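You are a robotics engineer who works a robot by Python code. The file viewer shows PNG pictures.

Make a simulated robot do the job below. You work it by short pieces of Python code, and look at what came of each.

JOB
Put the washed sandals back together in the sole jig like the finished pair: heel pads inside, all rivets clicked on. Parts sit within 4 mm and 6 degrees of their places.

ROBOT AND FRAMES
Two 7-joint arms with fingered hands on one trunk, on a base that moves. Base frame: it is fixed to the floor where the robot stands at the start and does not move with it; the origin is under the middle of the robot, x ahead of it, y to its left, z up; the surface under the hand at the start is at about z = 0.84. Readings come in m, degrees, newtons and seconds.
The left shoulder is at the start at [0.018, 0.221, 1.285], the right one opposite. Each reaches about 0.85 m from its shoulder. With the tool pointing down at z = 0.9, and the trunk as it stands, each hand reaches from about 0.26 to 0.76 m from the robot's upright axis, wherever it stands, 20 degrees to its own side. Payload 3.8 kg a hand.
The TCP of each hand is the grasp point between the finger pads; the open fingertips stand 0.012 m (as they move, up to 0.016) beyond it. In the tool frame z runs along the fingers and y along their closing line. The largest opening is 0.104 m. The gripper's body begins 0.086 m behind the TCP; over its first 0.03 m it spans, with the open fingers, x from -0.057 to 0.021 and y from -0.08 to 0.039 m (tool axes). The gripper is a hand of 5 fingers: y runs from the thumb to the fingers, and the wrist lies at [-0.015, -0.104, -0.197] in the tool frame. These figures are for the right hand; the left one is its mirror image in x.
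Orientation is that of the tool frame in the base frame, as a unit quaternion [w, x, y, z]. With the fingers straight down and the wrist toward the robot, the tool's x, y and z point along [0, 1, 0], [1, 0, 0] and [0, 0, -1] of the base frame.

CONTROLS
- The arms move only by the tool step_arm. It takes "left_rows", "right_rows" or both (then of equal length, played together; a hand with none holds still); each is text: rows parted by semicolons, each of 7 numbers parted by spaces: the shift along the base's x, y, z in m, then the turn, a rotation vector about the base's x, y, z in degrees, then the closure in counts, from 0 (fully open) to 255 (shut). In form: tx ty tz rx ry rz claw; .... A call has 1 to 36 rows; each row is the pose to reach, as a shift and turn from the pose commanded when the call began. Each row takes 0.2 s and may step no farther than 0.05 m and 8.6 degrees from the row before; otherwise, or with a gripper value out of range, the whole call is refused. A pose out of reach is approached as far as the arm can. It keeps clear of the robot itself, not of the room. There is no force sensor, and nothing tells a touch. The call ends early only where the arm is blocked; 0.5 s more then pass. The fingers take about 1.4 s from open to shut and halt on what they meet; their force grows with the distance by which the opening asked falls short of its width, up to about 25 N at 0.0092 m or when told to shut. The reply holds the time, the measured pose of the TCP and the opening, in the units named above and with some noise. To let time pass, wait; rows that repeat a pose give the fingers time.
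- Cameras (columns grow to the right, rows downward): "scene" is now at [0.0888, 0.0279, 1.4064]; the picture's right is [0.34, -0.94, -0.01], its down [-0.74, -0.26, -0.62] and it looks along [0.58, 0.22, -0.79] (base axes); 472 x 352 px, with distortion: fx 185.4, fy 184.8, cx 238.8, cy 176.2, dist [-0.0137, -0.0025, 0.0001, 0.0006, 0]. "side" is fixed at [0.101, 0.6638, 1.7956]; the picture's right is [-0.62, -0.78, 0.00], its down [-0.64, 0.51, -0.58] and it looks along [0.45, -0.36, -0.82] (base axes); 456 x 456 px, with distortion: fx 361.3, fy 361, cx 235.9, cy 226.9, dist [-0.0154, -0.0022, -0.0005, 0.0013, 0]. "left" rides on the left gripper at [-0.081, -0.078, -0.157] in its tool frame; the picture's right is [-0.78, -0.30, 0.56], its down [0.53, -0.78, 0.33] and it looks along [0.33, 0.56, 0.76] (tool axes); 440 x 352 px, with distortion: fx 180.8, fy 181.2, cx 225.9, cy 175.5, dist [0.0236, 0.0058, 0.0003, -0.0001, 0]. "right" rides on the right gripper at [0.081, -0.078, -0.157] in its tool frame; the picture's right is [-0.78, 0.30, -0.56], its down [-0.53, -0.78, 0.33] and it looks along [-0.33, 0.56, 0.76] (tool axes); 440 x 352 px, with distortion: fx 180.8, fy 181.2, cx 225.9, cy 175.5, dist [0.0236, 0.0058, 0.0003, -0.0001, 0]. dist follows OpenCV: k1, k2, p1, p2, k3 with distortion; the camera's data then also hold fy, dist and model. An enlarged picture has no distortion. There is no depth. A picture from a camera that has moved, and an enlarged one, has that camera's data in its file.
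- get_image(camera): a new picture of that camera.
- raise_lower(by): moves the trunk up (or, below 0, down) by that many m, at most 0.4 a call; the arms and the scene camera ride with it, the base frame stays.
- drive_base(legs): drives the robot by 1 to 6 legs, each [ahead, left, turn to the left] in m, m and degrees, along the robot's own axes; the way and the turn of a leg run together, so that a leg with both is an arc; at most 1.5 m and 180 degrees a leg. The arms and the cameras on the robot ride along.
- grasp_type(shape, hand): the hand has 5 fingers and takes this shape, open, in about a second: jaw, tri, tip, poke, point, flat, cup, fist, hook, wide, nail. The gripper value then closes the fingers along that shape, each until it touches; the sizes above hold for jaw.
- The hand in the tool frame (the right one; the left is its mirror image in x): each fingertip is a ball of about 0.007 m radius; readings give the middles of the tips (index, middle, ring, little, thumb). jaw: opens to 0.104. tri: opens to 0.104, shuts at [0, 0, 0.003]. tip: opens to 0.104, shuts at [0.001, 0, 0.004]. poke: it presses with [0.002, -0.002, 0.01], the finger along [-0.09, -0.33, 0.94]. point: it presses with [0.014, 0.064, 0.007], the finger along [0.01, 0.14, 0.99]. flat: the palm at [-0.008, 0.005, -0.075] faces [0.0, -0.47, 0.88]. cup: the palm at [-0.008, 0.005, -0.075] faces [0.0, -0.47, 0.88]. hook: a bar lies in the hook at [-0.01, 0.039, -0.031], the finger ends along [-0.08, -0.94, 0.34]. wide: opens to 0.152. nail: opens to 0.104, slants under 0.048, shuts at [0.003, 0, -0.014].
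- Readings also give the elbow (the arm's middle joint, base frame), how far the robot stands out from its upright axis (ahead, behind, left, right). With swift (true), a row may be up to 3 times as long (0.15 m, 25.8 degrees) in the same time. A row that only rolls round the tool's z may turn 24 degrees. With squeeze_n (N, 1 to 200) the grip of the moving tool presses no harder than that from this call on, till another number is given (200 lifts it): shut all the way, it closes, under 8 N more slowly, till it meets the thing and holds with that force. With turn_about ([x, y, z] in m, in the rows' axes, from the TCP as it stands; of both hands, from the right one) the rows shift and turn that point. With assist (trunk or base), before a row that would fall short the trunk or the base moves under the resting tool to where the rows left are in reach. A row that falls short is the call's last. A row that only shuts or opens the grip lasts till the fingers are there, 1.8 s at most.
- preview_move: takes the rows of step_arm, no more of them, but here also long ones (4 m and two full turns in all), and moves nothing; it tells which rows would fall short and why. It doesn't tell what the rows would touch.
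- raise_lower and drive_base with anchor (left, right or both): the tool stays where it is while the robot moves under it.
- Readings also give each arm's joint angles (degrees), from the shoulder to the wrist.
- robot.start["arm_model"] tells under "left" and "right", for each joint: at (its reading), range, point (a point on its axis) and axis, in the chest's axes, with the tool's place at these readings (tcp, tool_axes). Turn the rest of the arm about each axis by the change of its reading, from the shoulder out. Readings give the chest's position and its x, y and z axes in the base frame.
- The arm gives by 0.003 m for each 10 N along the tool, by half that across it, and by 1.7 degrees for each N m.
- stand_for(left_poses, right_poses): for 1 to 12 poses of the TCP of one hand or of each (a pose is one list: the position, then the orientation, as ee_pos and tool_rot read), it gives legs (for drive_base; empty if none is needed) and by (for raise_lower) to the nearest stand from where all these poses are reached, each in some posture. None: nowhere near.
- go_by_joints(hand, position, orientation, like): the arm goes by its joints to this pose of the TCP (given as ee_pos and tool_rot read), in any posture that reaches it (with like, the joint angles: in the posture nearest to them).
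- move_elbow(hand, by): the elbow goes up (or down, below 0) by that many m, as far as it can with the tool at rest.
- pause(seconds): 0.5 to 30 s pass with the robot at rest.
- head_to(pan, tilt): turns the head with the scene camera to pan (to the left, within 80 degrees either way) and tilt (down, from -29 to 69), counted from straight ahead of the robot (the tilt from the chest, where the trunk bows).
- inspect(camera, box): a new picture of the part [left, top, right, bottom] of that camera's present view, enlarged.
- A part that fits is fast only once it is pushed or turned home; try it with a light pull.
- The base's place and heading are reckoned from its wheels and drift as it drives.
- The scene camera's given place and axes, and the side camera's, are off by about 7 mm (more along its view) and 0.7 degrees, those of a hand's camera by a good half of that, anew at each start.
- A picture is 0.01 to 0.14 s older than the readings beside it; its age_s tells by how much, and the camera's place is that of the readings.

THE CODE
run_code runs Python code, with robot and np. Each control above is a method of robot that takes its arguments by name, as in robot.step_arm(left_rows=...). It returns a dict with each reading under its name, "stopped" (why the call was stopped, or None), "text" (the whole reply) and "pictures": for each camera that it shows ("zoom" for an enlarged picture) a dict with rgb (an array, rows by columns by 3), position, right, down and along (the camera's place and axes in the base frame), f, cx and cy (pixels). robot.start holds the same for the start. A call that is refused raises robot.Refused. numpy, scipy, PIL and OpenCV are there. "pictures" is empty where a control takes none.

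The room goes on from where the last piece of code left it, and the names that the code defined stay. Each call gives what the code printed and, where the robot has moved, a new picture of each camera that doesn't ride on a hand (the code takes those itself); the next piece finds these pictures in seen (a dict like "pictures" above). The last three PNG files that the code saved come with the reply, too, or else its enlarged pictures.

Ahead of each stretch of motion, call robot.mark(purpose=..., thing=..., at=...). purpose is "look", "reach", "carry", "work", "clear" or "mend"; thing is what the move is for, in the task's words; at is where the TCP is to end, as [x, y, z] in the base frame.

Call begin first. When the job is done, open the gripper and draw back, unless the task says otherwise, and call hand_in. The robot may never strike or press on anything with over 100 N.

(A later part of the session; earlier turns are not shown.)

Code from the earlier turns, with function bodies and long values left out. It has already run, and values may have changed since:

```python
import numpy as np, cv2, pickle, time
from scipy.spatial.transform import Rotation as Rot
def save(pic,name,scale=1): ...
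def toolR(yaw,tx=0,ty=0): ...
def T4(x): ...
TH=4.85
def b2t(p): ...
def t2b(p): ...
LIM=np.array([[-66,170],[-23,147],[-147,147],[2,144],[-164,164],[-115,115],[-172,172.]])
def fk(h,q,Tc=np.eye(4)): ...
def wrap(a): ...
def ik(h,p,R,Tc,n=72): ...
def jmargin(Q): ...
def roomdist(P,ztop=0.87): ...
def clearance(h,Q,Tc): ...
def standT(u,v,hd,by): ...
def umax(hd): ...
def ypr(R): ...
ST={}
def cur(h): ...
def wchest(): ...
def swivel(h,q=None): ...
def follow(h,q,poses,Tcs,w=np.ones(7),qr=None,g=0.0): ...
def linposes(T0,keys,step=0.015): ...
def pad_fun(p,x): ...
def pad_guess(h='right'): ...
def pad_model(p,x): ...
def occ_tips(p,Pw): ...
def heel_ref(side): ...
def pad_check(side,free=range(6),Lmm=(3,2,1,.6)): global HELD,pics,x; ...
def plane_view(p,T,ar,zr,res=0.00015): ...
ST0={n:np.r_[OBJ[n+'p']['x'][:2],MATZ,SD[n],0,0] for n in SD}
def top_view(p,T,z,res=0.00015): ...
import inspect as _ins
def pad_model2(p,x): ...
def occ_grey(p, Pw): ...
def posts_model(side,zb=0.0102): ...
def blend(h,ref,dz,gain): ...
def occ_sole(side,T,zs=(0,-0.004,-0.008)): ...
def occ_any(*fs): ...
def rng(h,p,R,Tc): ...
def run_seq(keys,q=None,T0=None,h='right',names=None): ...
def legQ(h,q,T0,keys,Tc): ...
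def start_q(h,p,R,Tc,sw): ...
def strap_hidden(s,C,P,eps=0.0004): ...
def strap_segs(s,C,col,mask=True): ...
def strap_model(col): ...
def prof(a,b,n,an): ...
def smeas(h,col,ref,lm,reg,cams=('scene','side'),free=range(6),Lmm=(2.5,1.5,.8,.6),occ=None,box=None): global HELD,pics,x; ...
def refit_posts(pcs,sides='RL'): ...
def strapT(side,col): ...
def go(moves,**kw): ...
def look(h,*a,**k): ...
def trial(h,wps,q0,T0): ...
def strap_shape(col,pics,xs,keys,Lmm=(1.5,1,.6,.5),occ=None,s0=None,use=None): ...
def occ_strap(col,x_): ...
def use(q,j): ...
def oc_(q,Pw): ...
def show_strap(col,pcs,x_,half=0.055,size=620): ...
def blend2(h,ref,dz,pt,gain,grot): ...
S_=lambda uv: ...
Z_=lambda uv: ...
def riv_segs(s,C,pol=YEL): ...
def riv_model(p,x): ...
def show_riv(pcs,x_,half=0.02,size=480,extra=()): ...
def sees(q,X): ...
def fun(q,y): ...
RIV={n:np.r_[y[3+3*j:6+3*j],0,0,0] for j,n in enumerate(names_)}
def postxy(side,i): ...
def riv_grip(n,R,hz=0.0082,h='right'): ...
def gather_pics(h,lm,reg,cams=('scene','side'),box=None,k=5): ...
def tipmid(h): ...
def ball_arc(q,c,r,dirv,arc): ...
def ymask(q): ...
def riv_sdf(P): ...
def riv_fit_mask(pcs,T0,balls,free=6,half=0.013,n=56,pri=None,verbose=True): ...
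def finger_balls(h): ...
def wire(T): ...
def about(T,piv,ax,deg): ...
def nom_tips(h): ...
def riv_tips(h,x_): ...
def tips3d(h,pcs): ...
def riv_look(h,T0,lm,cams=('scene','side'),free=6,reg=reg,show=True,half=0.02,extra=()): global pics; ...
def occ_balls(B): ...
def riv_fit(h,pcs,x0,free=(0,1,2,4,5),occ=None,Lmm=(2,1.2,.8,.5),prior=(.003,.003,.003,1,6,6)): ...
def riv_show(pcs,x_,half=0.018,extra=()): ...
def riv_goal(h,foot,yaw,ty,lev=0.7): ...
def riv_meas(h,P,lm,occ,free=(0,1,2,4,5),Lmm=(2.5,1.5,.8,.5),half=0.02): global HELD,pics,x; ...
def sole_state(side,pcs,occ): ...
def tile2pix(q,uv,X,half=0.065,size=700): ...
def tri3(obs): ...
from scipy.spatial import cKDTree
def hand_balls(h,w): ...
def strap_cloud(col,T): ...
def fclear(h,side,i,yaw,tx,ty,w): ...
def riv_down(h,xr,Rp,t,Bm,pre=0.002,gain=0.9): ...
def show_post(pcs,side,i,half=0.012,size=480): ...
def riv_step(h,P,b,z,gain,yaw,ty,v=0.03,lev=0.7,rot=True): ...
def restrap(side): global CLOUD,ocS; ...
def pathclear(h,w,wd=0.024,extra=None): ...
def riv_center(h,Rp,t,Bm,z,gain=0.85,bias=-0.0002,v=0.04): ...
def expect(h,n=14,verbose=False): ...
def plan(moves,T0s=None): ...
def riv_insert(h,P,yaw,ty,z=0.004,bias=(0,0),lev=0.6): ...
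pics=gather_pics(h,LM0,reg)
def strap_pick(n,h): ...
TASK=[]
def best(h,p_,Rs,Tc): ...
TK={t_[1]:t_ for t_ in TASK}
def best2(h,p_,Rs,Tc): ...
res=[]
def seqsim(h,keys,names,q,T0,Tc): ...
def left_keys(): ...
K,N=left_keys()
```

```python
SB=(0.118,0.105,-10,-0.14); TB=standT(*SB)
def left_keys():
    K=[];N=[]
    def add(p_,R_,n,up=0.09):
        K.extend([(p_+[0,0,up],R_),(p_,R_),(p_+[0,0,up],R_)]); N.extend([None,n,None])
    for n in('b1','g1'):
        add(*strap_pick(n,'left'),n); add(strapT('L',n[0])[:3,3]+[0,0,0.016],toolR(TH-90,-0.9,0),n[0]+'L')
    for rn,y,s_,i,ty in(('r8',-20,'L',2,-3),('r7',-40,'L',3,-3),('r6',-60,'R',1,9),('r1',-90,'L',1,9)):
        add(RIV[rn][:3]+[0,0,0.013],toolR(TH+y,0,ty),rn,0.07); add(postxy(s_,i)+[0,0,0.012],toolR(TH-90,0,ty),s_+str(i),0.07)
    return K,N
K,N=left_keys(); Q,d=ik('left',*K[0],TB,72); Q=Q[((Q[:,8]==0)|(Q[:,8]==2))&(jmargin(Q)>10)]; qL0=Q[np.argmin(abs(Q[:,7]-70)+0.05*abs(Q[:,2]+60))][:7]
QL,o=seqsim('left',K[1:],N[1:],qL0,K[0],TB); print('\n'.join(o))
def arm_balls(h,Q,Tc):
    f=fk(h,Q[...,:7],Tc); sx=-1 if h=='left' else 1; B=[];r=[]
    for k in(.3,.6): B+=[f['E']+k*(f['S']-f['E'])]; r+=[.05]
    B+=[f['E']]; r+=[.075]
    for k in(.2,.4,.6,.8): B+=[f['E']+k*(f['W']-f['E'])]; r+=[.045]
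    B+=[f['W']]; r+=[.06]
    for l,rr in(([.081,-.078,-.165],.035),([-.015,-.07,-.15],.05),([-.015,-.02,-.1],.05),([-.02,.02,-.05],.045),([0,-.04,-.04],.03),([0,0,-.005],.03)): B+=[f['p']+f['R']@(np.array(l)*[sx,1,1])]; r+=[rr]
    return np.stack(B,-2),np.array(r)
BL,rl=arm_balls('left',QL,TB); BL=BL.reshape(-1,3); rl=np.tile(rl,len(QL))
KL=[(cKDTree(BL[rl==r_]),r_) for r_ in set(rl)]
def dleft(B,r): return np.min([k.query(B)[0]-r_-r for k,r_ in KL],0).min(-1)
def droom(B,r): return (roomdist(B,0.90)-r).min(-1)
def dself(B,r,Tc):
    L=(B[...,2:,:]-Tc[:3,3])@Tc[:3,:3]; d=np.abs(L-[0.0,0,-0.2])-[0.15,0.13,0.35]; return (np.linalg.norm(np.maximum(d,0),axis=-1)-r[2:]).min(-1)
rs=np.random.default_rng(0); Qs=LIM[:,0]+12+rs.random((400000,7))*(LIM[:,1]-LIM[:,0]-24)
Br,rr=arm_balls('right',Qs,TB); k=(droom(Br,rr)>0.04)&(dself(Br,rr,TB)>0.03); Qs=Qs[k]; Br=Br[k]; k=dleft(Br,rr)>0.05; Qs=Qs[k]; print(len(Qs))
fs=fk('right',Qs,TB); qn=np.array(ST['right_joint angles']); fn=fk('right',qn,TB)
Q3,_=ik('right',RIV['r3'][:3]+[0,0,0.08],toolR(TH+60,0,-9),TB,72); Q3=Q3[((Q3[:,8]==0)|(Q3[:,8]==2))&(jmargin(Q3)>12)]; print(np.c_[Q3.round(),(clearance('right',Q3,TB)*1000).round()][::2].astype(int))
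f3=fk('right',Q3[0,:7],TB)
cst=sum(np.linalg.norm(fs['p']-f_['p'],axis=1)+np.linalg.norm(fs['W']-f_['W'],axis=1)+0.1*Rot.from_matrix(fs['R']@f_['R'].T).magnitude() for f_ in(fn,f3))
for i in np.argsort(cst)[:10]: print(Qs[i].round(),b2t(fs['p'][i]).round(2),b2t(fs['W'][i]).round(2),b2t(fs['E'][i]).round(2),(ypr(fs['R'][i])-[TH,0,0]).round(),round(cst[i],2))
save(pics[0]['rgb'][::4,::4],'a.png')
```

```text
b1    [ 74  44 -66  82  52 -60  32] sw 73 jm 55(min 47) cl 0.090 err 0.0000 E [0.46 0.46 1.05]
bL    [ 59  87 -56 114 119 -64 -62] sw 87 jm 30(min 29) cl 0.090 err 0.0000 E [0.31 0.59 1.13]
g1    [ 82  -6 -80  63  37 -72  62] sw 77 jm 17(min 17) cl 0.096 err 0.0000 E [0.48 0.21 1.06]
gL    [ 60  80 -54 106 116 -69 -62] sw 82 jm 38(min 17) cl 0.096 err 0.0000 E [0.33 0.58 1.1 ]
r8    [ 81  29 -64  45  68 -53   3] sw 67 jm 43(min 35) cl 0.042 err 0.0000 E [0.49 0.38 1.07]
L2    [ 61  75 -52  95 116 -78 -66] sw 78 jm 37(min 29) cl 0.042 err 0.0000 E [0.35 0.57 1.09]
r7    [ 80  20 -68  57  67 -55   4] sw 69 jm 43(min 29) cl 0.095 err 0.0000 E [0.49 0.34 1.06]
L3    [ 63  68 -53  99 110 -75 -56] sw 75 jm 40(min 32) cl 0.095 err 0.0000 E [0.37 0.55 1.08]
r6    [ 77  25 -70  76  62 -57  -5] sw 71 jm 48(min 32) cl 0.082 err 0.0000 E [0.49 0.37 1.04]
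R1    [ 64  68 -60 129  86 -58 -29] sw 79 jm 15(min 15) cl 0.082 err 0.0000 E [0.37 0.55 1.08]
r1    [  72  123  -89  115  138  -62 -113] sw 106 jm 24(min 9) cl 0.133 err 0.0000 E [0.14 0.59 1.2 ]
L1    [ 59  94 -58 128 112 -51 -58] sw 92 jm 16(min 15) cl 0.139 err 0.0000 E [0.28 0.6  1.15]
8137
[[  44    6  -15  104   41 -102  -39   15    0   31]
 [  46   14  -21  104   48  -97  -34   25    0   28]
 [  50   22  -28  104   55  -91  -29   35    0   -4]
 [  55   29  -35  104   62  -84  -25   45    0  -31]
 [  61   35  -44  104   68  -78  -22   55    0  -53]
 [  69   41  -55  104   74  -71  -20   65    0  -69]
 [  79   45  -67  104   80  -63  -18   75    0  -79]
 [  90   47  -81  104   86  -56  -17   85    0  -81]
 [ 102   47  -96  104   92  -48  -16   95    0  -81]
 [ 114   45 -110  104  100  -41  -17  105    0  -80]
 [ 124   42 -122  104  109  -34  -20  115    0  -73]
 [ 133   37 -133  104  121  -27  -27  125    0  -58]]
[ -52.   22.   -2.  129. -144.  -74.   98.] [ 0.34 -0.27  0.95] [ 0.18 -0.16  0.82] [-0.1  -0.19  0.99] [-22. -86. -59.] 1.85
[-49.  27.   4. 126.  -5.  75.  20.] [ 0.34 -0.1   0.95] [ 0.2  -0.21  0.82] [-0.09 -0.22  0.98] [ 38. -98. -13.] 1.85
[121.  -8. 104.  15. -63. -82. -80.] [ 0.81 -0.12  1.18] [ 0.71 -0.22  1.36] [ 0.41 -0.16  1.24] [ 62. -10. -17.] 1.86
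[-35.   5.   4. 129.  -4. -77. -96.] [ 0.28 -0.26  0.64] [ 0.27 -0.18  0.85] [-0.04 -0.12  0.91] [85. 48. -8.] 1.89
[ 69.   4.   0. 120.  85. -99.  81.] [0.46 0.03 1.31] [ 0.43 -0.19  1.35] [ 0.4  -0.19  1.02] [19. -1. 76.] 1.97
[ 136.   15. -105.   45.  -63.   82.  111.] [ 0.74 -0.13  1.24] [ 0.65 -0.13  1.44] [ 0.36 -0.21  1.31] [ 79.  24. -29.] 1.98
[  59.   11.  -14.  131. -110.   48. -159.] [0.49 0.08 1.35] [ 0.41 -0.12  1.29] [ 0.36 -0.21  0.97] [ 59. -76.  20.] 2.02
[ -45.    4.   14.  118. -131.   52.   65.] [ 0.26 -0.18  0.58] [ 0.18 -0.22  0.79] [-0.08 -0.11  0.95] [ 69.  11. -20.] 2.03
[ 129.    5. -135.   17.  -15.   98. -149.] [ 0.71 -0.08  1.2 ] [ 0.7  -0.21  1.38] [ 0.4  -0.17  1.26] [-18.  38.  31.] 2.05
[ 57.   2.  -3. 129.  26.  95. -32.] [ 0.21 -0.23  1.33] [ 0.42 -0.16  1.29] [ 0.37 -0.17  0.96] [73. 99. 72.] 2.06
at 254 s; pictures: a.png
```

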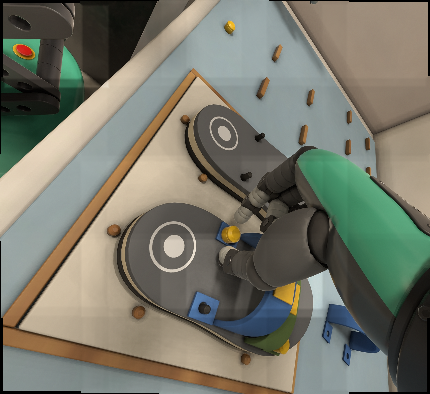

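```python
def left_keys(seq):
    K=[];N=[]
    def add(p_,R_,n,up=0.09):
        K.extend([(p_+[0,0,up],R_),(p_,R_),(p_+[0,0,up],R_)]); N.extend([None,n,None])
    for n in('b1','g1'):
        add(*strap_pick(n,'left'),n); add(strapT('L',n[0])[:3,3]+[0,0,0.016],toolR(TH-90,-0.9,0),n[0]+'L')
    for rn,y,s_,i,ty in seq:
        add(RIV[rn][:3]+[0,0,0.013],toolR(TH+y,0,ty),rn,0.07); add(postxy(s_,i)+[0,0,0.012],toolR(TH-90,0,ty),s_+str(i),0.07)
    return K,N
K,N=left_keys((('r8',-20,'R',1,9),('r1',-90,'L',1,9)))
for st in((0.085,0.20,-30,-0.12),(0.075,0.19,-30,-0.13),(0.07,0.24,-40,-0.12),(0.09,0.17,-25,-0.12)):
    Tc=standT(*st); Q,d=ik('left',*K[0],Tc,72); Q=Q[((Q[:,8]==0)|(Q[:,8]==2))&(jmargin(Q)>10)]
    q=Q[np.argmin(abs(Q[:,7]-70)+0.05*abs(Q[:,2]+60))][:7]; print(st,'S right',b2t(fk('right',q,Tc)['S']).round(3)); print('\n'.join(seqsim('left',K[1:],N[1:],q,K[0],Tc)[1]))
    for qr in([99,133,-70,122,126,-85,-70],[99,138,-75,132,126,-85,-70],[70,135,-60,130,126,-85,-70]):
        B_,r_=arm_balls('right',np.array(qr,float),Tc); print('   right',qr,'room %.3f self %.3f'%(droom(B_,r_),dself(B_,r_,Tc)),b2t(B_[[2,7,8,13]]).round(2).tolist())
save(robot.get_image(camera='side')['pictures']['side']['rgb'].repeat(2,0).repeat(2,1),'a.png')
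```

```text
(0.085, 0.2, -30, -0.12) S right [ 0.02  -0.018  1.161]
b1    [ 63  58 -58  86  47 -60  43] sw 74 jm 55(min 46) cl 0.110 err 0.0000 E [0.49 0.49 1.07]
bL    [ 60 106 -69 122 124 -47 -60] sw 100 jm 22(min 21) cl 0.110 err 0.0000 E [0.36 0.63 1.2 ]
g1    [ 78   0 -70  50  30 -71  61] sw 67 jm 23(min 19) cl 0.100 err 0.0000 E [0.47 0.2  1.07]
gL    [ 53 100 -61 114 125 -50 -62] sw 99 jm 30(min 23) cl 0.100 err 0.0000 E [0.38 0.62 1.19]
r8    [ 70  44 -55  58  45 -59  20] sw 65 jm 56(min 29) cl 0.044 err 0.0000 E [0.51 0.42 1.07]
R1    [ 51  79 -53 131  77 -50 -14] sw 84 jm 13(min 12) cl 0.044 err 0.0000 E [0.44 0.58 1.12]
r1    [  79  145 -105  126  133  -54 -109] sw 106 jm 2(min 0) cl 0.121 err 0.0234 E [0.15 0.64 1.23]
L1    [ 47 111 -59 135 112 -31 -50] sw 106 jm 9(min 0) cl 0.123 err 0.0233 E [0.35 0.63 1.23]
   right [99, 133, -70, 122, 126, -85, -70] room -0.071 self 0.249 [[-0.25, -0.13, 1.17], [-0.03, -0.35, 1.27], [-0.05, -0.26, 1.22], [0.06, -0.33, 1.07]]
   right [99, 138, -75, 132, 126, -85, -70] room -0.035 self 0.233 [[-0.26, -0.11, 1.17], [-0.01, -0.31, 1.24], [-0.05, -0.23, 1.19], [0.06, -0.28, 1.03]]
   right [70, 135, -60, 130, 126, -85, -70] room -0.046 self 0.241 [[-0.23, -0.13, 1.26], [0.04, -0.32, 1.24], [-0.02, -0.24, 1.21], [0.03, -0.28, 1.03]]
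(0.075, 0.19, -30, -0.13) S right [ 0.013 -0.029  1.15 ]
b1    [ 65  60 -58  85  50 -60  41] sw 74 jm 55(min 46) cl 0.106 err 0.0000 E [0.48 0.49 1.07]
bL    [ 63 107 -69 120 126 -50 -62] sw 99 jm 24(min 23) cl 0.106 err 0.0000 E [0.34 0.62 1.19]
g1    [ 80   3 -71  53  32 -72  61] sw 69 jm 26(min 20) cl 0.100 err 0.0000 E [0.47 0.2  1.06]
gL    [ 57 101 -62 112 127 -52 -63] sw 98 jm 32(min 26) cl 0.100 err 0.0000 E [0.37 0.61 1.18]
r8    [ 72  45 -56  57  47 -58  18] sw 66 jm 55(min 31) cl 0.044 err 0.0000 E [0.51 0.41 1.06]
R1    [ 54  82 -54 130  82 -49 -17] sw 86 jm 14(min 13) cl 0.044 err 0.0000 E [0.43 0.57 1.12]
r1    [  82  145 -103  124  132  -58 -108] sw 103 jm 2(min 0) cl 0.131 err 0.0193 E [0.14 0.63 1.21]
L1    [ 55 111 -64 134 114 -35 -53] sw 104 jm 10(min 0) cl 0.131 err 0.0194 E [0.33 0.62 1.22]
   right [99, 133, -70, 122, 126, -85, -70] room -0.083 self 0.249 [[-0.26, -0.14, 1.16], [-0.04, -0.36, 1.26], [-0.06, -0.28, 1.21], [0.05, -0.34, 1.06]]
   right [99, 138, -75, 132, 126, -85, -70] room -0.047 self 0.233 [[-0.27, -0.12, 1.16], [-0.02, -0.33, 1.23], [-0.06, -0.24, 1.18], [0.05, -0.29, 1.02]]
   right [70, 135, -60, 130, 126, -85, -70] room -0.058 self 0.241 [[-0.24, -0.14, 1.25], [0.03, -0.34, 1.23], [-0.02, -0.25, 1.2], [0.02, -0.29, 1.01]]
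(0.07, 0.24, -40, -0.12) S right [-0.032  0.037  1.161]
b1    [ 53  67 -48  88  47 -61  47] sw 75 jm 54(min 46) cl 0.115 err 0.0000 E [0.5  0.5  1.08]
bL    [ 63 115 -76 125 127 -42 -61] sw 104 jm 19(min 18) cl 0.115 err 0.0000 E [0.37 0.64 1.22]
g1    [ 76   7 -62  49  25 -72  60] sw 61 jm 30(min 17) cl 0.099 err 0.0000 E [0.47 0.2  1.06]
gL    [ 55 111 -68 117 132 -43 -64] sw 105 jm 27(min 23) cl 0.100 err 0.0000 E [0.4  0.62 1.22]
r8    [ 60  52 -42  62  41 -61  22] sw 60 jm 54(min 26) cl 0.044 err 0.0000 E [0.52 0.43 1.06]
R1    [ 36  89 -41 132  77 -44  -8] sw 91 jm 12(min 10) cl 0.044 err 0.0000 E [0.46 0.58 1.15]
r1    [  62  147 -107  130  153  -43 -125] sw 125 jm 0(min 0) cl 0.113 err 0.0869 E [0.22 0.64 1.29]
L1    [ 24 129 -49 137 154 -14 -82] sw 129 jm 7(min 0) cl 0.127 err 0.0822 E [0.39 0.58 1.33]
   right [99, 133, -70, 122, 126, -85, -70] room -0.003 self 0.249 [[-0.32, -0.03, 1.17], [-0.14, -0.28, 1.27], [-0.15, -0.19, 1.22], [-0.05, -0.28, 1.07]]
   right [99, 138, -75, 132, 126, -85, -70] room 0.030 self 0.233 [[-0.32, -0.0, 1.17], [-0.12, -0.25, 1.24], [-0.13, -0.16, 1.19], [-0.04, -0.22, 1.03]]
   right [70, 135, -60, 130, 126, -85, -70] room 0.010 self 0.241 [[-0.3, -0.03, 1.26], [-0.07, -0.27, 1.24], [-0.11, -0.18, 1.21], [-0.07, -0.23, 1.03]]
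(0.09, 0.17, -25, -0.12) S right [ 0.044 -0.053  1.161]
b1    [ 66  55 -60  84  49 -59  40] sw 74 jm 56(min 47) cl 0.108 err 0.0000 E [0.48 0.48 1.07]
bL    [ 58 101 -65 119 124 -50 -63] sw 98 jm 25(min 24) cl 0.108 err 0.0000 E [0.34 0.62 1.19]
g1    [ 78   0 -73  54  31 -71  61] sw 69 jm 23(min 21) cl 0.100 err 0.0000 E [0.47 0.2  1.07]
gL    [ 53  95 -58 111 123 -54 -63] sw 95 jm 33(min 23) cl 0.100 err 0.0000 E [0.36 0.61 1.17]
r8    [ 73  40 -59  55  47 -57  17] sw 66 jm 53(min 32) cl 0.044 err 0.0000 E [0.5  0.41 1.07]
R1    [ 55  77 -57 130  80 -51 -19] sw 84 jm 14(min 13) cl 0.044 err 0.0000 E [0.42 0.57 1.11]
r1    [  79  139 -102  122  134  -56 -110] sw 106 jm 8(min 2) cl 0.136 err 0.0000 E [0.15 0.62 1.22]
L1    [ 55 106 -64 132 111 -37 -53] sw 101 jm 12(min 2) cl 0.135 err 0.0000 E [0.33 0.62 1.21]
   right [99, 133, -70, 122, 126, -85, -70] room -0.109 self 0.249 [[-0.22, -0.19, 1.17], [0.02, -0.39, 1.27], [-0.01, -0.3, 1.22], [0.11, -0.36, 1.07]]
   right [99, 138, -75, 132, 126, -85, -70] room -0.072 self 0.233 [[-0.23, -0.17, 1.17], [0.04, -0.35, 1.24], [-0.01, -0.27, 1.19], [0.1, -0.31, 1.03]]
   right [70, 135, -60, 130, 126, -85, -70] room -0.078 self 0.241 [[-0.19, -0.19, 1.26], [0.09, -0.36, 1.24], [0.03, -0.28, 1.21], [0.08, -0.32, 1.03]]
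at 254 s; pictures: a.png
```

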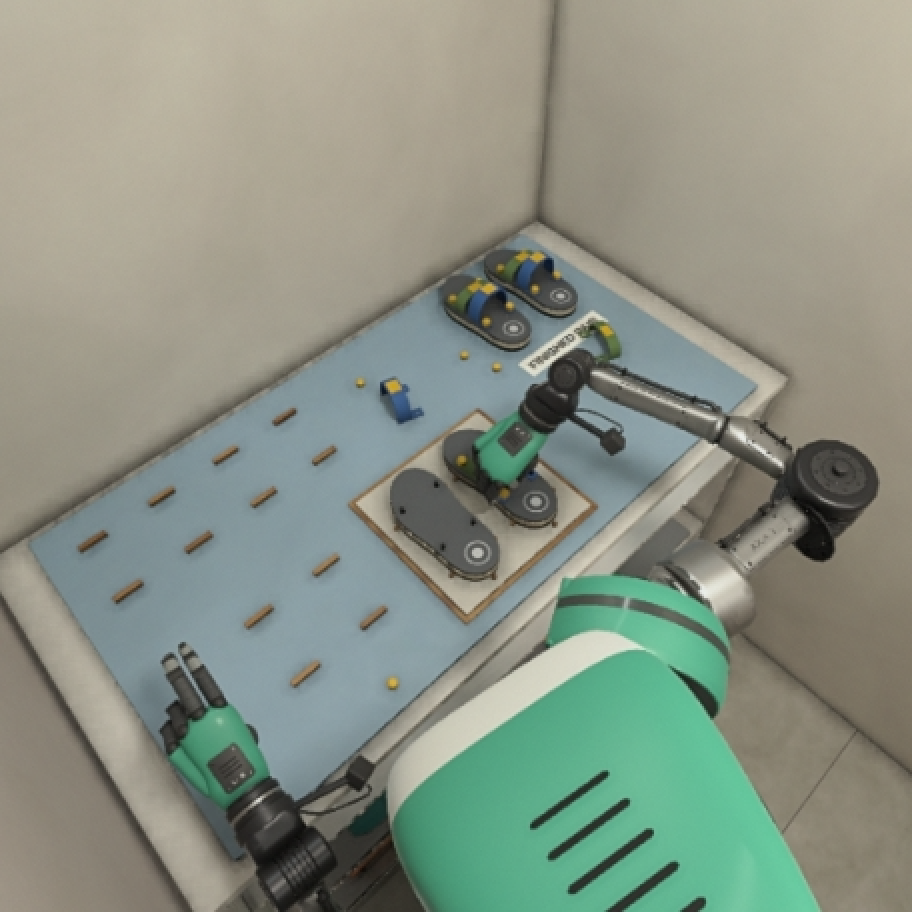

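```python
def right_keys(seq):
    K=[];N=[]
    def add(p_,R_,n,up=0.09):
        K.extend([(p_+[0,0,up],R_),(p_,R_),(p_+[0,0,up],R_)]); N.extend([None,n,None])
    for n in('b1','g1'):
        p_,R_=strap_pick(n,'right'); add(p_,toolR(ypr(R_)[0]+180,-0.9,0),n); add(strapT('L',n[0])[:3,3]+[0,0,0.016],toolR(TH+90,-0.9,0),n[0]+'L')
    for rn,y,s_,i,yy,ty in seq:
        add(RIV[rn][:3]+[0,0,0.013],toolR(TH+y,0,ty),rn,0.07); add(postxy(s_,i)+[0,0,0.012],toolR(TH+yy,0,ty),s_+str(i),0.07)
    return K,N
K,N=right_keys((('r7',70,'L',3,84,3),('r6',70,'L',2,90,3),('r3',88,'L',0,88,-9)))
for st in((0.145,0.2,60,-0.19),(0.145,0.2,60,-0.1),(0.125,0.2,50,-0.12)):
    Tc=standT(*st); print(st,'S',b2t(fk('right',qn,Tc)['S']).round(3))
    for k in (1,4,7,10): print('  ',N[k],rng('right',*K[k],Tc))
    Q,d=ik('right',*K[0],Tc,72); Q=Q[((Q[:,8]==0)|(Q[:,8]==2))&(jmargin(Q)>5)]
    if not len(Q): continue
    for sw in (100,130):
        q=Q[np.argmin(abs(Q[:,7]-sw)+0.05*abs(Q[:,2]+80))][:7]; print('\n'.join(seqsim('right',K[1:],N[1:],q,K[0],Tc)[1])); print()
save(pics[0]['rgb'][::4,::4],'a.png')
```

```text
(0.145, 0.2, 60, -0.19) S [0.373 0.153 1.088]
   b1 d 0.550 sw 85..130 best jm 18 [  -1.  108.  -17.   67.  146.  -97. -136.  115.]
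   bL none d 0.218
   g1 d 0.525 sw 105..105 best jm 6 [  82.  138.  -99.   76.  120. -109. -166.  105.]
   gL none d 0.253
b1    [   5  103  -15   67  139 -100 -132] sw 106 jm 15(min 8) cl 0.023 err 0.0000 E [0.64 0.04 1.14]
bL    [ 53 144 -56 144 139 -23 -41] sw 118 jm 0(min 0) cl 0.022 err 0.0611 E [ 0.47 -0.06  1.27]
g1    [  76  138 -101   76  124 -106 -169] sw 112 jm 3(min 0) cl 0.044 err 0.0611 E [ 0.47 -0.11  1.17]
gL    [ 63 135 -63 143 125 -32 -32] sw 108 jm 1(min 0) cl 0.044 err 0.0267 E [ 0.5  -0.08  1.22]
r7    [ 85 133 -93  90 139 -60 -69] sw 97 jm 14(min 1) cl 0.120 err 0.0000 E [ 0.49 -0.11  1.14]
L3    [ 67 138 -69 140 128 -37 -35] sw 105 jm 4(min 3) cl 0.120 err 0.0000 E [ 0.48 -0.09  1.21]
r6    [ 96 146 -95 101 128 -65 -65] sw 87 jm 1(min 0) cl 0.119 err 0.0140 E [ 0.42 -0.14  1.11]
L2    [ 72 120 -66 135 114 -43 -20] sw 96 jm 9(min 0) cl 0.119 err 0.0030 E [ 0.55 -0.07  1.16]
r3    [ 155  147  -71  123   97 -115  -76] sw 15 jm 0(min 0) cl -0.037 err 0.1859 E [ 0.46 -0.07  0.91]
L0    [ 148  137 -126  144   69  -83   -1] sw 50 jm 0(min 0) cl -0.060 err 0.1859 E [ 0.5  -0.06  0.93]

b1    [  -7  114  -21   67  155  -95 -141] sw 126 jm 9(min 6) cl 0.027 err 0.0000 E [0.64 0.07 1.18]
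bL    [ 53 144 -56 144 139 -23 -41] sw 118 jm 0(min 0) cl 0.027 err 0.0611 E [ 0.47 -0.06  1.27]
g1    [  76  138 -101   76  124 -106 -169] sw 112 jm 3(min 0) cl 0.044 err 0.0611 E [ 0.47 -0.11  1.17]
gL    [ 63 135 -63 143 125 -32 -32] sw 108 jm 1(min 0) cl 0.044 err 0.0267 E [ 0.5  -0.08  1.22]
r7    [ 85 133 -93  90 139 -60 -69] sw 97 jm 14(min 1) cl 0.120 err 0.0000 E [ 0.49 -0.11  1.14]
L3    [ 67 138 -69 140 128 -37 -35] sw 105 jm 4(min 3) cl 0.120 err 0.0000 E [ 0.48 -0.09  1.21]
r6    [ 96 146 -95 101 128 -65 -65] sw 87 jm 1(min 0) cl 0.119 err 0.0140 E [ 0.42 -0.14  1.11]
L2    [ 72 120 -66 135 114 -43 -20] sw 96 jm 9(min 0) cl 0.119 err 0.0030 E [ 0.55 -0.07  1.16]
r3    [ 155  147  -71  123   97 -115  -76] sw 15 jm 0(min 0) cl -0.037 err 0.1859 E [ 0.46 -0.07  0.91]
L0    [ 148  137 -126  144   69  -83   -1] sw 50 jm 0(min 0) cl -0.060 err 0.1859 E [ 0.5  -0.06  0.93]

(0.145, 0.2, 60, -0.1) S [0.36  0.13  1.181]
   b1 d 0.577 sw 70..135 best jm 19 [ 107.   80. -128.   55.  135.  -95. -137.  110.]
   bL none d 0.252
   g1 d 0.534 sw 95..120 best jm 9 [  97.  134. -111.   73.  108. -106. -162.  100.]
   gL d 0.284 sw 40..150 best jm 7 [-25.  31.  40. 137.  67. -83. -26.  40.]
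b1    [ -56  105   26   55  146  -92 -141] sw 122 jm 10(min 10) cl 0.023 err 0.0000 E [0.65 0.07 1.2 ]
bL    [-40  39  42 144  69 -70 -18] sw 55 jm 0(min 0) cl 0.022 err 0.0155 E [ 0.46 -0.09  1.02]
g1    [ -66   42   73   73   93 -115 -160] sw 79 jm 0(min 0) cl 0.047 err 0.0776 E [ 0.45 -0.14  1.12]
gL    [-66  57  60 137  82 -49 -17] sw 80 jm 0(min 0) cl 0.047 err 0.0776 E [ 0.52 -0.11  1.13]
r7    [-54  46  68  85 104 -70 -60] sw 69 jm 12(min 0) cl 0.121 err 0.0003 E [ 0.48 -0.12  1.08]
L3    [-65  51  62 134  87 -53 -20] sw 77 jm 1(min 1) cl 0.121 err 0.0000 E [ 0.5  -0.12  1.12]
r6    [-58  34  72  97 102 -71 -60] sw 68 jm 8(min 1) cl 0.120 err 0.0000 E [ 0.42 -0.14  1.08]
L2    [-64  69  59 128  88 -48 -15] sw 84 jm 2(min 2) cl 0.120 err 0.0000 E [ 0.57 -0.07  1.14]
r3    [-60   7  79 112 103 -83 -93] sw 66 jm 6(min 1) cl 0.104 err 0.0000 E [ 0.28 -0.13  1.07]
L0    [-61  61  47 144  49 -54  11] sw 79 jm 0(min 0) cl 0.104 err 0.1021 E [ 0.54 -0.09  1.12]

b1    [ -50  113    4   55  161  -89 -147] sw 139 jm 3(min 3) cl 0.029 err 0.0000 E [0.65 0.09 1.22]
bL    [ 16 131 -49 144 158   1 -66] sw 135 jm 0(min 0) cl 0.028 err 0.0254 E [0.56 0.   1.36]
g1    [  72  127 -114   73  130  -92 -170] sw 128 jm 2(min 0) cl 0.044 err 0.0253 E [ 0.5  -0.12  1.24]
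gL    [ 20 128 -52 137 148  -6 -58] sw 132 jm 7(min 2) cl 0.044 err 0.0000 E [ 0.56 -0.01  1.34]
r7    [  63  121 -101   85  164  -44  -89] sw 124 jm 0(min 0) cl 0.119 err 0.0000 E [ 0.54 -0.1   1.25]
L3    [ 30 128 -63 134 149 -12 -59] sw 129 jm 10(min 0) cl 0.119 err 0.0000 E [ 0.55 -0.04  1.33]
r6    [  68  132 -106   97  159  -42  -90] sw 123 jm 5(min 5) cl 0.118 err 0.0000 E [ 0.49 -0.12  1.26]
L2    [ 11 122 -39 128 143 -12 -47] sw 129 jm 16(min 5) cl 0.118 err 0.0000 E [0.59 0.01 1.32]
r3    [  64  147 -119  112  164  -45 -132] sw 133 jm 0(min 0) cl 0.099 err 0.0900 E [ 0.42 -0.14  1.29]
L0    [ -4 143 -28 144 163  23 -58] sw 150 jm 0(min 0) cl 0.099 err 0.1206 E [0.55 0.1  1.4 ]

(0.125, 0.2, 50, -0.12) S [0.328 0.098 1.161]
   b1 d 0.608 sw 80..130 best jm 14 [ 102.   56. -130.   36.  145. -101. -142.  120.]
   bL d 0.285 sw 50..145 best jm 7 [-14.  48.  24. 137.  69. -77. -16.  50.]
   g1 d 0.538 sw 95..125 best jm 11 [  86.  117. -104.   72.  117. -104. -160.  105.]
   gL d 0.317 sw 50..150 best jm 14 [-10.  50.  23. 130.  73. -77. -20.  50.]
b1    [  99   57 -122   36  140 -102 -141] sw 114 jm 13(min 7) cl 0.025 err 0.0000 E [0.62 0.09 1.15]
bL    [ 121  104 -124  137   82  -48   -7] sw 84 jm 7(min 5) cl 0.025 err 0.0000 E [ 0.52 -0.12  1.13]
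g1    [  86  117 -104   72  117 -104 -160] sw 105 jm 11(min 0) cl 0.044 err 0.0070 E [ 0.47 -0.16  1.18]
gL    [ 66 101 -73 130  94 -38 -15] sw 96 jm 14(min 0) cl 0.044 err 0.0032 E [ 0.54 -0.1   1.18]
r7    [ 81 109 -97  81 138 -52 -69] sw 103 jm 26(min 13) cl 0.114 err 0.0000 E [ 0.51 -0.13  1.18]
L3    [ 67 106 -75 127 102 -38 -19] sw 98 jm 17(min 15) cl 0.115 err 0.0000 E [ 0.52 -0.12  1.19]
r6    [  85  121 -101   94  134  -50  -68] sw 102 jm 26(min 15) cl 0.095 err 0.0000 E [ 0.45 -0.17  1.18]
L2    [ 68  91 -71 120  97 -44 -15] sw 92 jm 24(min 22) cl 0.096 err 0.0000 E [ 0.57 -0.07  1.16]
r3    [  86  147 -107  113  133  -54 -101] sw 102 jm 0(min 0) cl 0.077 err 0.0415 E [ 0.32 -0.19  1.2 ]
L0    [-11 147 -11 144 156  17 -42] sw 150 jm 0(min 0) cl 0.078 err 0.0569 E [0.52 0.07 1.38]

b1    [ -66  129   25   37  164  -99 -148] sw 138 jm 0(min 0) cl 0.028 err 0.0360 E [0.62 0.1  1.19]
bL    [  2 131 -24 137 151  -5 -52] sw 135 jm 7(min 0) cl 0.028 err 0.0360 E [ 0.53 -0.01  1.34]
g1    [  55  115  -94   72  135  -94 -167] sw 127 jm 5(min 5) cl 0.044 err 0.0000 E [ 0.49 -0.14  1.23]
gL    [  4 125 -24 130 139 -12 -44] sw 129 jm 14(min 5) cl 0.044 err 0.0000 E [ 0.54 -0.03  1.31]
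r7    [ 45 110 -75  81 160 -46 -81] sw 120 jm 4(min 4) cl 0.119 err 0.0000 E [ 0.52 -0.11  1.22]
L3    [ 14 122 -36 127 140 -18 -44] sw 125 jm 17(min 4) cl 0.119 err 0.0000 E [ 0.53 -0.06  1.3 ]
r6    [ 56 120 -88  94 159 -42 -84] sw 121 jm 5(min 5) cl 0.116 err 0.0000 E [ 0.48 -0.14  1.24]
L2    [ -8 117  -9 120 130 -21 -33] sw 122 jm 24(min 5) cl 0.116 err 0.0000 E [ 0.57 -0.02  1.28]
r3    [  73  145 -106  113  147  -48 -111] sw 115 jm 2(min 0) cl 0.083 err 0.0343 E [ 0.34 -0.18  1.25]
L0    [-10 147 -10 144 163  16 -51] sw 150 jm 0(min 0) cl 0.083 err 0.0574 E [0.52 0.07 1.38]
at 254 s; pictures: a.png
```

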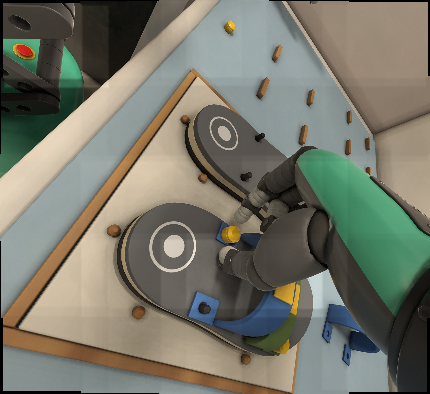

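```python
import time
SB=(0.105,0.135,-17,-0.13); TB=standT(*SB)
K,N=left_keys((('r8',-20,'R',1,9),('r1',-90,'L',1,9)))
Q,d=ik('left',*K[0],TB,72); Q=Q[((Q[:,8]==0)|(Q[:,8]==2))&(jmargin(Q)>10)]; qL0=Q[np.argmin(abs(Q[:,7]-70)+0.05*abs(Q[:,2]+60))][:7]
QL,o=seqsim('left',K[1:],N[1:],qL0,K[0],TB); print('\n'.join(o))
BL,rl=arm_balls('left',QL,TB); BL=BL.reshape(-1,3); rl=np.tile(rl,len(QL)); KL=[(cKDTree(BL[rl==r_]),r_) for r_ in set(rl)]
TA=wchest(); c=cur('right'); qn=np.array(ST['right_joint angles']); up=(c[:3,3]+t2b([-0.015,0,0.075]),c[:3,:3])
qu=legQ('right',qn,(c[:3,3],c[:3,:3]),[up],TA)[0][-1]
Qs=np.array([[-45,3,-45,85,-100,-100,-120]])+rs.random((300000,7))*np.array([[85,35,90,48,264,200,240]])
Br,rr=arm_balls('right',Qs,TB); k=(droom(Br,rr)>0.04)&(dself(Br,rr,TB)>0.025); Qs=Qs[k]; Br=Br[k]; k=dleft(Br,rr)>0.05; Qs=Qs[k]
Br,rr=arm_balls('right',Qs,TA); Qs=Qs[droom(Br,rr)>0.02]; print(len(Qs))
fs=fk('right',Qs,TA); cst=np.linalg.norm(fs['p']-up[0],axis=1)+0.25*Rot.from_matrix(fs['R']@up[1].T).magnitude()
t0=time.time(); out=[]
for i in np.argsort(cst)[:400]:
    Qp,idx,err,cl=legQ('right',qu,up,[(fs['p'][i],fs['R'][i])],TA); B_,r_=arm_balls('right',Qp[-1],TB); Bp,_=arm_balls('right',Qp,TA)
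    out.append((min(droom(B_,r_),dleft(B_,r_),dself(B_,r_,TB)+0.02),droom(Bp,r_).min(),jmargin(Qp).min(),err,cst[i],i,Qp[-1]))
    if time.time()-t0>40: break
out.sort(key=lambda a:-min(a[0],0.04)+(a[3]>0.003)+(a[2]<8)+0.02*a[4]); print(len(out))
for a in out[:10]: i=a[5]; print(np.round(a[:5],3),Qs[i].round(),a[6].round(),b2t(fs['p'][i]).round(2),(ypr(fs['R'][i])-[TH,0,0]).round())
for i in np.argsort(cst)[:6]: print(round(cst[i],2),Qs[i].round(),b2t(fs['p'][i]).round(2),(ypr(fs['R'][i])-[TH,0,0]).round())
save(pics[0]['rgb'][::4,::4],'a.png')
```

```text
b1    [ 71  49 -64  83  50 -60  36] sw 73 jm 55(min 47) cl 0.099 err 0.0000 E [0.47 0.47 1.06]
bL    [ 58  94 -60 117 121 -57 -62] sw 93 jm 27(min 26) cl 0.099 err 0.0000 E [0.32 0.61 1.16]
g1    [ 80  -3 -77  59  34 -72  62] sw 73 jm 20(min 20) cl 0.100 err 0.0000 E [0.47 0.2  1.06]
gL    [ 57  87 -55 109 119 -62 -62] sw 88 jm 35(min 20) cl 0.100 err 0.0000 E [0.35 0.6  1.14]
r8    [ 78  34 -64  54  50 -56  15] sw 69 jm 52(min 35) cl 0.044 err 0.0000 E [0.5  0.39 1.07]
R1    [ 61  73 -60 129  84 -54 -24] sw 82 jm 15(min 14) cl 0.044 err 0.0000 E [0.4  0.56 1.09]
r1    [  76  131  -96  118  136  -60 -111] sw 106 jm 16(min 6) cl 0.139 err 0.0000 E [0.14 0.61 1.21]
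L1    [ 58 100 -62 131 111 -45 -56] sw 96 jm 13(min 11) cl 0.139 err 0.0000 E [0.3  0.61 1.18]
879
395
[-0.008 -0.187  0.683  0.     0.897] [-18.  18. -24.  87.  17. -61. -76.] [  55.   31. -137.   87.   36.  -27.    2.] [0.26 0.36 0.38] [130.  28.  13.]
[-0.009 -0.251  1.995  0.     0.977] [-17.  22. -28.  87.   5. -63. -92.] [  54.   32. -136.   87.   35.  -40.  -23.] [0.31 0.33 0.38] [158.  35.  13.]
[-0.018 -0.181  0.     0.     1.006] [ -32.   15.  -15.   91.  -12.  -67. -100.] [  51.   35. -142.   91.   35.  -52.  -22.] [0.27 0.23 0.41] [-194.   40.   26.]
[-0.021 -0.17   1.783  0.     0.993] [ -30.   11.  -11.   90.   -9.  -75. -102.] [  51.   36. -138.   90.   47.  -49.  -28.] [0.26 0.23 0.42] [161.  35.  31.]
[-0.027 -0.246  0.     0.003  0.993] [-15.  34. -37.  89.  20. -50. -99.] [  53.   37. -137.   89.   20.  -29.  -23.] [0.3  0.34 0.38] [163.  28.   2.]
[-0.03  -0.198  1.165  0.     0.976] [-22.  15. -19.  91. 164.  95.  90.] [  48.   40. -124.   91.   53.  -76.  -35.] [0.3  0.22 0.47] [-196.   45.   48.]
[-0.038 -0.18   1.475  0.     0.993] [-33.   7.  -3.  92. 154.  76.  77.] [  49.   41. -136.   92.   43.  -64.  -28.] [0.29 0.17 0.45] [-195.   46.   41.]
[-0.048 -0.091  0.905  0.     0.996] [-28.  36. -28.  95.  37. -88. -85.] [  53.   43. -141.   95.   87.  -40.  -57.] [0.15 0.19 0.49] [156.   9.  48.]
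[-0.052 -0.167  0.958  0.     0.966] [-34.  24. -14.  95. -13. -84. -80.] [  50.   45. -137.   95.   44.  -65.  -19.] [0.28 0.13 0.48] [-206.   53.   43.]
[-0.055 -0.168  0.     0.     0.894] [ -34.    8.   -4.  101.    3.  -73. -102.] [  59.   43. -141.  101.   38.  -38.  -13.] [0.26 0.27 0.44] [144.  32.  20.]
0.65 [-39.  37. -23. 100. -45.  -1.  19.] [0.29 0.37 0.44] [ 92.   2. -18.]
0.66 [-40.  20.  -3.  94. -87.  34.  62.] [0.28 0.38 0.44] [87. -8. -2.]
0.67 [-41.  37. -14.  87. -29.  32.  10.] [0.29 0.34 0.45] [ 90. -15. -12.]
0.67 [ -45.   26.   -8.  101. -100.    9.   89.] [0.31 0.36 0.45] [70. -1. -6.]
0.67 [-43.  37. -26.  94.  22.   5. -47.] [0.22 0.33 0.42] [ 93.   4. -13.]
0.69 [-43.  38. -23.  99.  50.  27. -86.] [0.35 0.36 0.49] [ 86.  -4. -41.]
at 254 s; pictures: a.png
```

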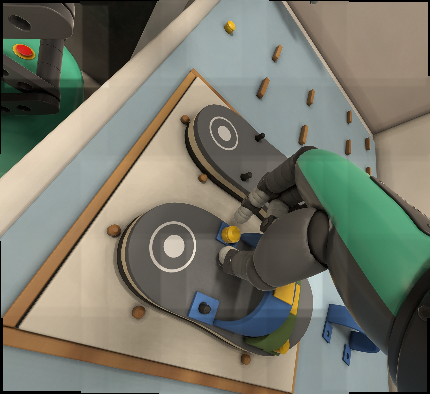

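```python
def keys_of(lst):
    K=[];N=[]
    for p_,R_,n,up in lst: K.extend([(p_+[0,0,up],R_),(p_,R_),(p_+[0,0,up],R_)]); N.extend([None,n,None])
    return K,N
def kr(rn,y,ty): return (RIV[rn][:3]+[0,0,0.013],toolR(TH+y,0,ty),rn,0.07)
def kp(s_,i,y,ty): return (postxy(s_,i)+[0,0,0.012],toolR(TH+y,0,ty),s_+str(i),0.07)
def ks(n): return [(*strap_pick(n,'left'),n,0.09),(strapT('L',n[0])[:3,3]+[0,0,0.016],toolR(TH-90,-0.9,0),n[0]+'L',0.07)]
def trystand(h,st,lst,sw,q3=-60,show=True):
    K,N=keys_of(lst); Tc=standT(*st); Q,d=ik(h,*K[0],Tc,72)
    if len(Q): Q=Q[((Q[:,8]==0)|(Q[:,8]==2))&(jmargin(Q)>8)]
    if not len(Q): print(st,'none'); return None
    q=Q[np.argmin(abs(Q[:,7]-sw)+0.05*abs(Q[:,2]-q3))][:7]; Qq,o=seqsim(h,K[1:],N[1:],q,K[0],Tc)
    if show: print(h,st); print('\n'.join(o))
    return Qq
for st in((0.14,0.25,0,-0.15),(0.12,0.28,-5,-0.15),(0.13,0.27,5,-0.15)):
    QR=trystand('right',st,[kr('r3',70,-9),kp('L',0,88,-9),kr('r6',40,3),kp('L',3,84,3),kr('r7',22,3),kp('L',2,90,3)],70,-75)
    trystand('left',st,[kp('R',1,-90,9),kr('r1',-80,9),kp('L',1,-90,9)],70)
for st in((0.06,0.27,-42,-0.15),(0.04,0.26,-45,-0.15),(0.05,0.25,-40,-0.15)):
    trystand('left',st,ks('b1')+ks('g1')+[kr('r8',-25,9),kp('R',1,-90,9)],70)
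    B_,r_=arm_balls('right',QR[0],standT(*st)); print('right room',droom(B_,r_).round(3),b2t(B_[[2,7,8,13]]).round(2).tolist())
save(pics[0]['rgb'][::4,::4],'a.png')
```

```text
right (0.14, 0.25, 0, -0.15)
r3    [ 36  73 -28 106  99 -62 -55] sw 74 jm 38(min 37) cl 0.018 err 0.0000 E [ 0.27 -0.25  1.05]
L0    [ 64  22 -62 115  62 -76 -12] sw 61 jm 29(min 21) cl 0.018 err 0.0000 E [ 0.44 -0.06  0.98]
r6    [ 59  44 -40  83  73 -69 -18] sw 56 jm 46(min 29) cl 0.038 err 0.0000 E [ 0.39 -0.16  1.  ]
L3    [ 66  23 -52  94  78 -80 -27] sw 55 jm 35(min 29) cl 0.050 err 0.0000 E [ 0.44 -0.06  0.99]
r7    [ 66  35 -45  73  58 -65   2] sw 54 jm 50(min 29) cl 0.050 err 0.0000 E [ 0.42 -0.12  1.01]
L2    [ 70  12 -56  84  77 -80 -30] sw 55 jm 35(min 29) cl 0.040 err 0.0000 E [ 0.46 -0.01  1.  ]
left (0.14, 0.25, 0, -0.15)
R1    [ 72  25 -69 113  68 -69 -12] sw 70 jm 31(min 30) cl 0.064 err 0.0000 E [0.45 0.57 1.01]
r1    [ 54 112 -65 140 120 -39 -72] sw 105 jm 4(min 0) cl 0.008 err 0.0000 E [0.15 0.75 1.2 ]
L1    [ 62  47 -56 125  78 -70 -26] sw 68 jm 19(min 2) cl 0.008 err 0.0000 E [0.38 0.67 1.01]
right (0.12, 0.28, -5, -0.15)
r3    [ 60  66 -51  94 102 -65 -61] sw 74 jm 50(min 44) cl 0.051 err 0.0000 E [ 0.26 -0.21  1.05]
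L0    [ 75  24 -70 110  72 -67 -17] sw 71 jm 34(min 29) cl 0.051 err 0.0000 E [ 0.41 -0.06  1.02]
r6    [ 73  39 -56  68  83 -64 -26] sw 64 jm 51(min 34) cl 0.077 err 0.0000 E [ 0.37 -0.13  1.04]
L3    [ 76  22 -63  85  88 -75 -34] sw 65 jm 40(min 34) cl 0.085 err 0.0000 E [ 0.41 -0.05  1.03]
r7    [ 79  28 -61  56  71 -58  -6] sw 64 jm 51(min 34) cl 0.085 err 0.0000 E [ 0.41 -0.08  1.05]
L2    [ 78  10 -65  75  88 -75 -37] sw 65 jm 33(min 32) cl 0.092 err 0.0000 E [0.43 0.   1.03]
left (0.12, 0.28, -5, -0.15)
R1    [ 73  25 -68 110  67 -68 -11] sw 70 jm 34(min 34) cl 0.053 err 0.0000 E [0.46 0.57 1.02]
r1    [ 55 113 -67 143 116 -35 -65] sw 105 jm 1(min 0) cl -0.016 err 0.0101 E [0.17 0.78 1.2 ]
L1    [ 63  48 -56 124  77 -69 -22] sw 68 jm 20(min 0) cl -0.016 err 0.0034 E [0.4  0.68 1.01]
right (0.13, 0.27, 5, -0.15)
r3    [  7  73   3 105  99 -66 -59] sw 70 jm 39(min 38) cl 0.040 err 0.0000 E [ 0.26 -0.22  1.04]
L0    [ 57  29 -53 120  61 -79 -14] sw 56 jm 24(min 18) cl 0.024 err 0.0000 E [ 0.43 -0.05  0.96]
r6    [ 51  49 -29  84  73 -71 -21] sw 52 jm 44(min 24) cl 0.024 err 0.0000 E [ 0.38 -0.14  0.99]
L3    [ 60  30 -43  99  77 -84 -28] sw 51 jm 31(min 25) cl 0.037 err 0.0000 E [ 0.44 -0.05  0.98]
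r7    [ 60  41 -35  75  57 -67  -1] sw 50 jm 48(min 25) cl 0.037 err 0.0000 E [ 0.42 -0.1   1.  ]
L2    [ 65  19 -48  90  76 -84 -31] sw 50 jm 31(min 25) cl 0.032 err 0.0000 E [0.46 0.   0.98]
left (0.13, 0.27, 5, -0.15)
R1    [ 75  15 -71 104  69 -68 -16] sw 69 jm 38(min 36) cl 0.073 err 0.0000 E [0.43 0.56 1.01]
r1    [ 47  97 -54 138 108 -44 -58] sw 96 jm 6(min 4) cl -0.016 err 0.0000 E [0.15 0.79 1.15]
L1    [ 67  36 -61 118  77 -71 -27] sw 67 jm 26(min 5) cl -0.016 err 0.0000 E [0.38 0.67 1.  ]
left (0.06, 0.27, -42, -0.15)
b1    [ 64  69 -55  89  50 -63  49] sw 76 jm 52(min 43) cl 0.103 err 0.0000 E [0.51 0.51 1.07]
bL    [ 72 116 -75 126 124 -46 -53] sw 98 jm 18(min 17) cl 0.103 err 0.0000 E [0.37 0.66 1.18]
g1    [ 84   5 -67  43  32 -72  60] sw 67 jm 28(min 17) cl 0.096 err 0.0000 E [0.47 0.2  1.06]
gL    [ 65 112 -69 118 128 -48 -56] sw 99 jm 26(min 24) cl 0.096 err 0.0000 E [0.4  0.64 1.19]
r8    [ 68  56 -49  63  49 -61  19] sw 65 jm 54(min 25) cl 0.046 err 0.0000 E [0.53 0.45 1.05]
R1    [ 53  88 -49 132  79 -49  -5] sw 88 jm 12(min 12) cl 0.046 err 0.0000 E [0.48 0.59 1.12]
right room -0.062 [[-0.21, -0.17, 1.07], [0.06, -0.34, 1.11], [0.05, -0.25, 1.07], [0.17, -0.31, 0.92]]
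left (0.04, 0.26, -45, -0.15)
b1    [ 59  73 -50  86  53 -61  46] sw 77 jm 54(min 45) cl 0.110 err 0.0000 E [0.5  0.5  1.07]
bL    [ 74 120 -79 123 128 -48 -58] sw 99 jm 21(min 21) cl 0.110 err 0.0000 E [0.35 0.64 1.19]
g1    [ 82  13 -63  48  30 -73  59] sw 64 jm 36(min 19) cl 0.090 err 0.0000 E [0.47 0.2  1.05]
gL    [ 66 115 -72 115 132 -49 -62] sw 101 jm 29(min 26) cl 0.090 err 0.0000 E [0.38 0.62 1.19]
r8    [ 66  58 -45  59  50 -60  14] sw 63 jm 55(min 29) cl 0.046 err 0.0000 E [0.52 0.43 1.05]
R1    [ 49  97 -48 131  86 -42 -11] sw 94 jm 13(min 13) cl 0.046 err 0.0000 E [0.45 0.58 1.15]
right room -0.072 [[-0.25, -0.16, 1.07], [0.01, -0.35, 1.11], [0.01, -0.26, 1.07], [0.12, -0.33, 0.92]]
left (0.05, 0.25, -40, -0.15)
b1    [ 66  67 -57  86  52 -62  45] sw 76 jm 53(min 44) cl 0.104 err 0.0000 E [0.5  0.5  1.07]
bL    [ 72 114 -75 123 125 -49 -56] sw 97 jm 21(min 21) cl 0.104 err 0.0000 E [0.36 0.64 1.18]
g1    [ 84   7 -69  45  33 -71  59] sw 69 jm 30(min 20) cl 0.099 err 0.0000 E [0.46 0.2  1.06]
gL    [ 65 109 -68 115 128 -50 -59] sw 98 jm 29(min 26) cl 0.099 err 0.0000 E [0.38 0.63 1.18]
r8    [ 72  53 -53  58  51 -59  15] sw 65 jm 56(min 29) cl 0.046 err 0.0000 E [0.52 0.43 1.05]
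R1    [ 56  88 -52 130  83 -48 -10] sw 88 jm 14(min 13) cl 0.046 err 0.0000 E [0.45 0.58 1.12]
right room -0.082 [[-0.21, -0.2, 1.07], [0.08, -0.36, 1.11], [0.06, -0.27, 1.07], [0.18, -0.33, 0.92]]
at 254 s; pictures: a.png
```

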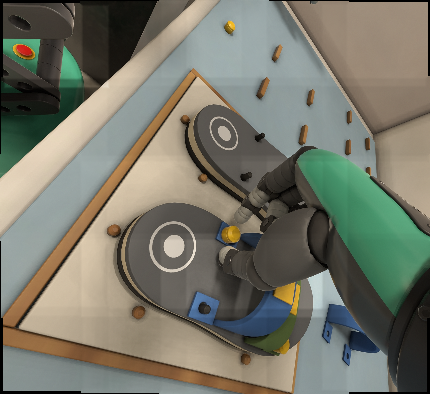

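```python
BY=-0.15
for st in((0.105,0.22,20,BY),(0.115,0.23,15,BY),(0.095,0.24,25,BY)):
    QR=trystand('right',st,[kr('r7',25,3),kp('L',2,90,3),kr('r6',40,3),kp('L',3,84,3),kr('r3',35,-9),kp('L',0,88,-9)],75,-60)
    trystand('left',st,[kr('r1',-80,9),kp('L',1,-90,9)],70)
print(np.array(ST['left_joint angles']),swivel('left'))
save(pics[0]['rgb'][::4,::4],'a.png')
```

```text
right (0.105, 0.22, 20, -0.15)
r7    [ 72  69 -65  84  77 -51  10] sw 80 jm 60(min 57) cl 0.095 err 0.0000 E [ 0.44 -0.17  1.08]
L2    [ 78  41 -66  94  91 -66 -23] sw 73 jm 49(min 42) cl 0.087 err 0.0000 E [ 0.51 -0.05  1.05]
r6    [ 66  80 -63  93  94 -48 -11] sw 85 jm 51(min 42) cl 0.060 err 0.0000 E [ 0.4  -0.21  1.1 ]
L3    [ 74  54 -64 104  92 -64 -20] sw 75 jm 40(min 39) cl 0.060 err 0.0000 E [ 0.48 -0.11  1.06]
r3    [ 66 112 -76 127  74 -32   8] sw 101 jm 17(min 15) cl 0.014 err 0.0000 E [ 0.27 -0.25  1.18]
L0    [ 73  48 -67 122  67 -64   0] sw 76 jm 22(min 7) cl 0.014 err 0.0000 E [ 0.49 -0.08  1.04]
left (0.105, 0.22, 20, -0.15)
r1    [ 53  64 -48 117  99 -69 -62] sw 73 jm 27(min 26) cl 0.036 err 0.0000 E [0.11 0.73 1.03]
L1    [ 72  21 -64 100  84 -74 -43] sw 65 jm 41(min 26) cl 0.036 err 0.0000 E [0.3  0.61 1.01]
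right (0.115, 0.23, 15, -0.15)
r7    [ 76  63 -68  82  77 -51   9] sw 79 jm 62(min 57) cl 0.098 err 0.0000 E [ 0.44 -0.17  1.07]
L2    [ 80  36 -70  92  92 -66 -24] sw 75 jm 49(min 43) cl 0.091 err 0.0000 E [ 0.5  -0.05  1.05]
r6    [ 71  74 -66  91  92 -50 -12] sw 82 jm 53(min 43) cl 0.063 err 0.0000 E [ 0.4  -0.21  1.09]
L3    [ 77  49 -68 102  92 -64 -21] sw 76 jm 42(min 40) cl 0.063 err 0.0000 E [ 0.48 -0.11  1.06]
r3    [ 69 106 -76 126  74 -36   6] sw 98 jm 18(min 17) cl 0.012 err 0.0000 E [ 0.27 -0.26  1.16]
L0    [ 77  43 -72 121  68 -63  -1] sw 78 jm 23(min 9) cl 0.012 err 0.0000 E [ 0.49 -0.09  1.05]
left (0.115, 0.23, 15, -0.15)
r1    [ 35  70 -31 124  98 -67 -60] sw 73 jm 20(min 19) cl 0.024 err 0.0000 E [0.12 0.74 1.04]
L1    [ 64  24 -56 107  78 -79 -39] sw 58 jm 36(min 19) cl 0.024 err 0.0000 E [0.32 0.61 0.98]
right (0.095, 0.24, 25, -0.15)
r7    [ 60  77 -54  84  82 -49   6] sw 81 jm 60(min 58) cl 0.113 err 0.0000 E [ 0.43 -0.15  1.09]
L2    [ 69  50 -56  99  89 -69 -24] sw 69 jm 45(min 39) cl 0.075 err 0.0000 E [ 0.5  -0.04  1.04]
r6    [ 54  90 -55  93 103 -44 -18] sw 90 jm 51(min 39) cl 0.075 err 0.0000 E [ 0.4  -0.19  1.12]
L3    [ 63  63 -52 108  93 -65 -22] sw 73 jm 36(min 36) cl 0.084 err 0.0000 E [ 0.47 -0.1   1.05]
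r3    [ 56 122 -74 125  87 -22  -1] sw 111 jm 19(min 17) cl 0.052 err 0.0000 E [ 0.27 -0.21  1.23]
L0    [ 58  56 -51 127  67 -68  -4] sw 70 jm 17(min 6) cl 0.054 err 0.0000 E [ 0.48 -0.08  1.02]
left (0.095, 0.24, 25, -0.15)
r1    [ 63  53 -58 112  96 -70 -59] sw 72 jm 32(min 30) cl 0.026 err 0.0000 E [0.11 0.73 1.02]
L1    [ 78  11 -71  91  87 -71 -46] sw 70 jm 34(min 30) cl 0.025 err 0.0000 E [0.29 0.61 1.03]
[ 17.9   7.4 -32.6 129.3  -2.2 -30.8  11. ] 15.740361632181575
at 254 s; pictures: a.png
```

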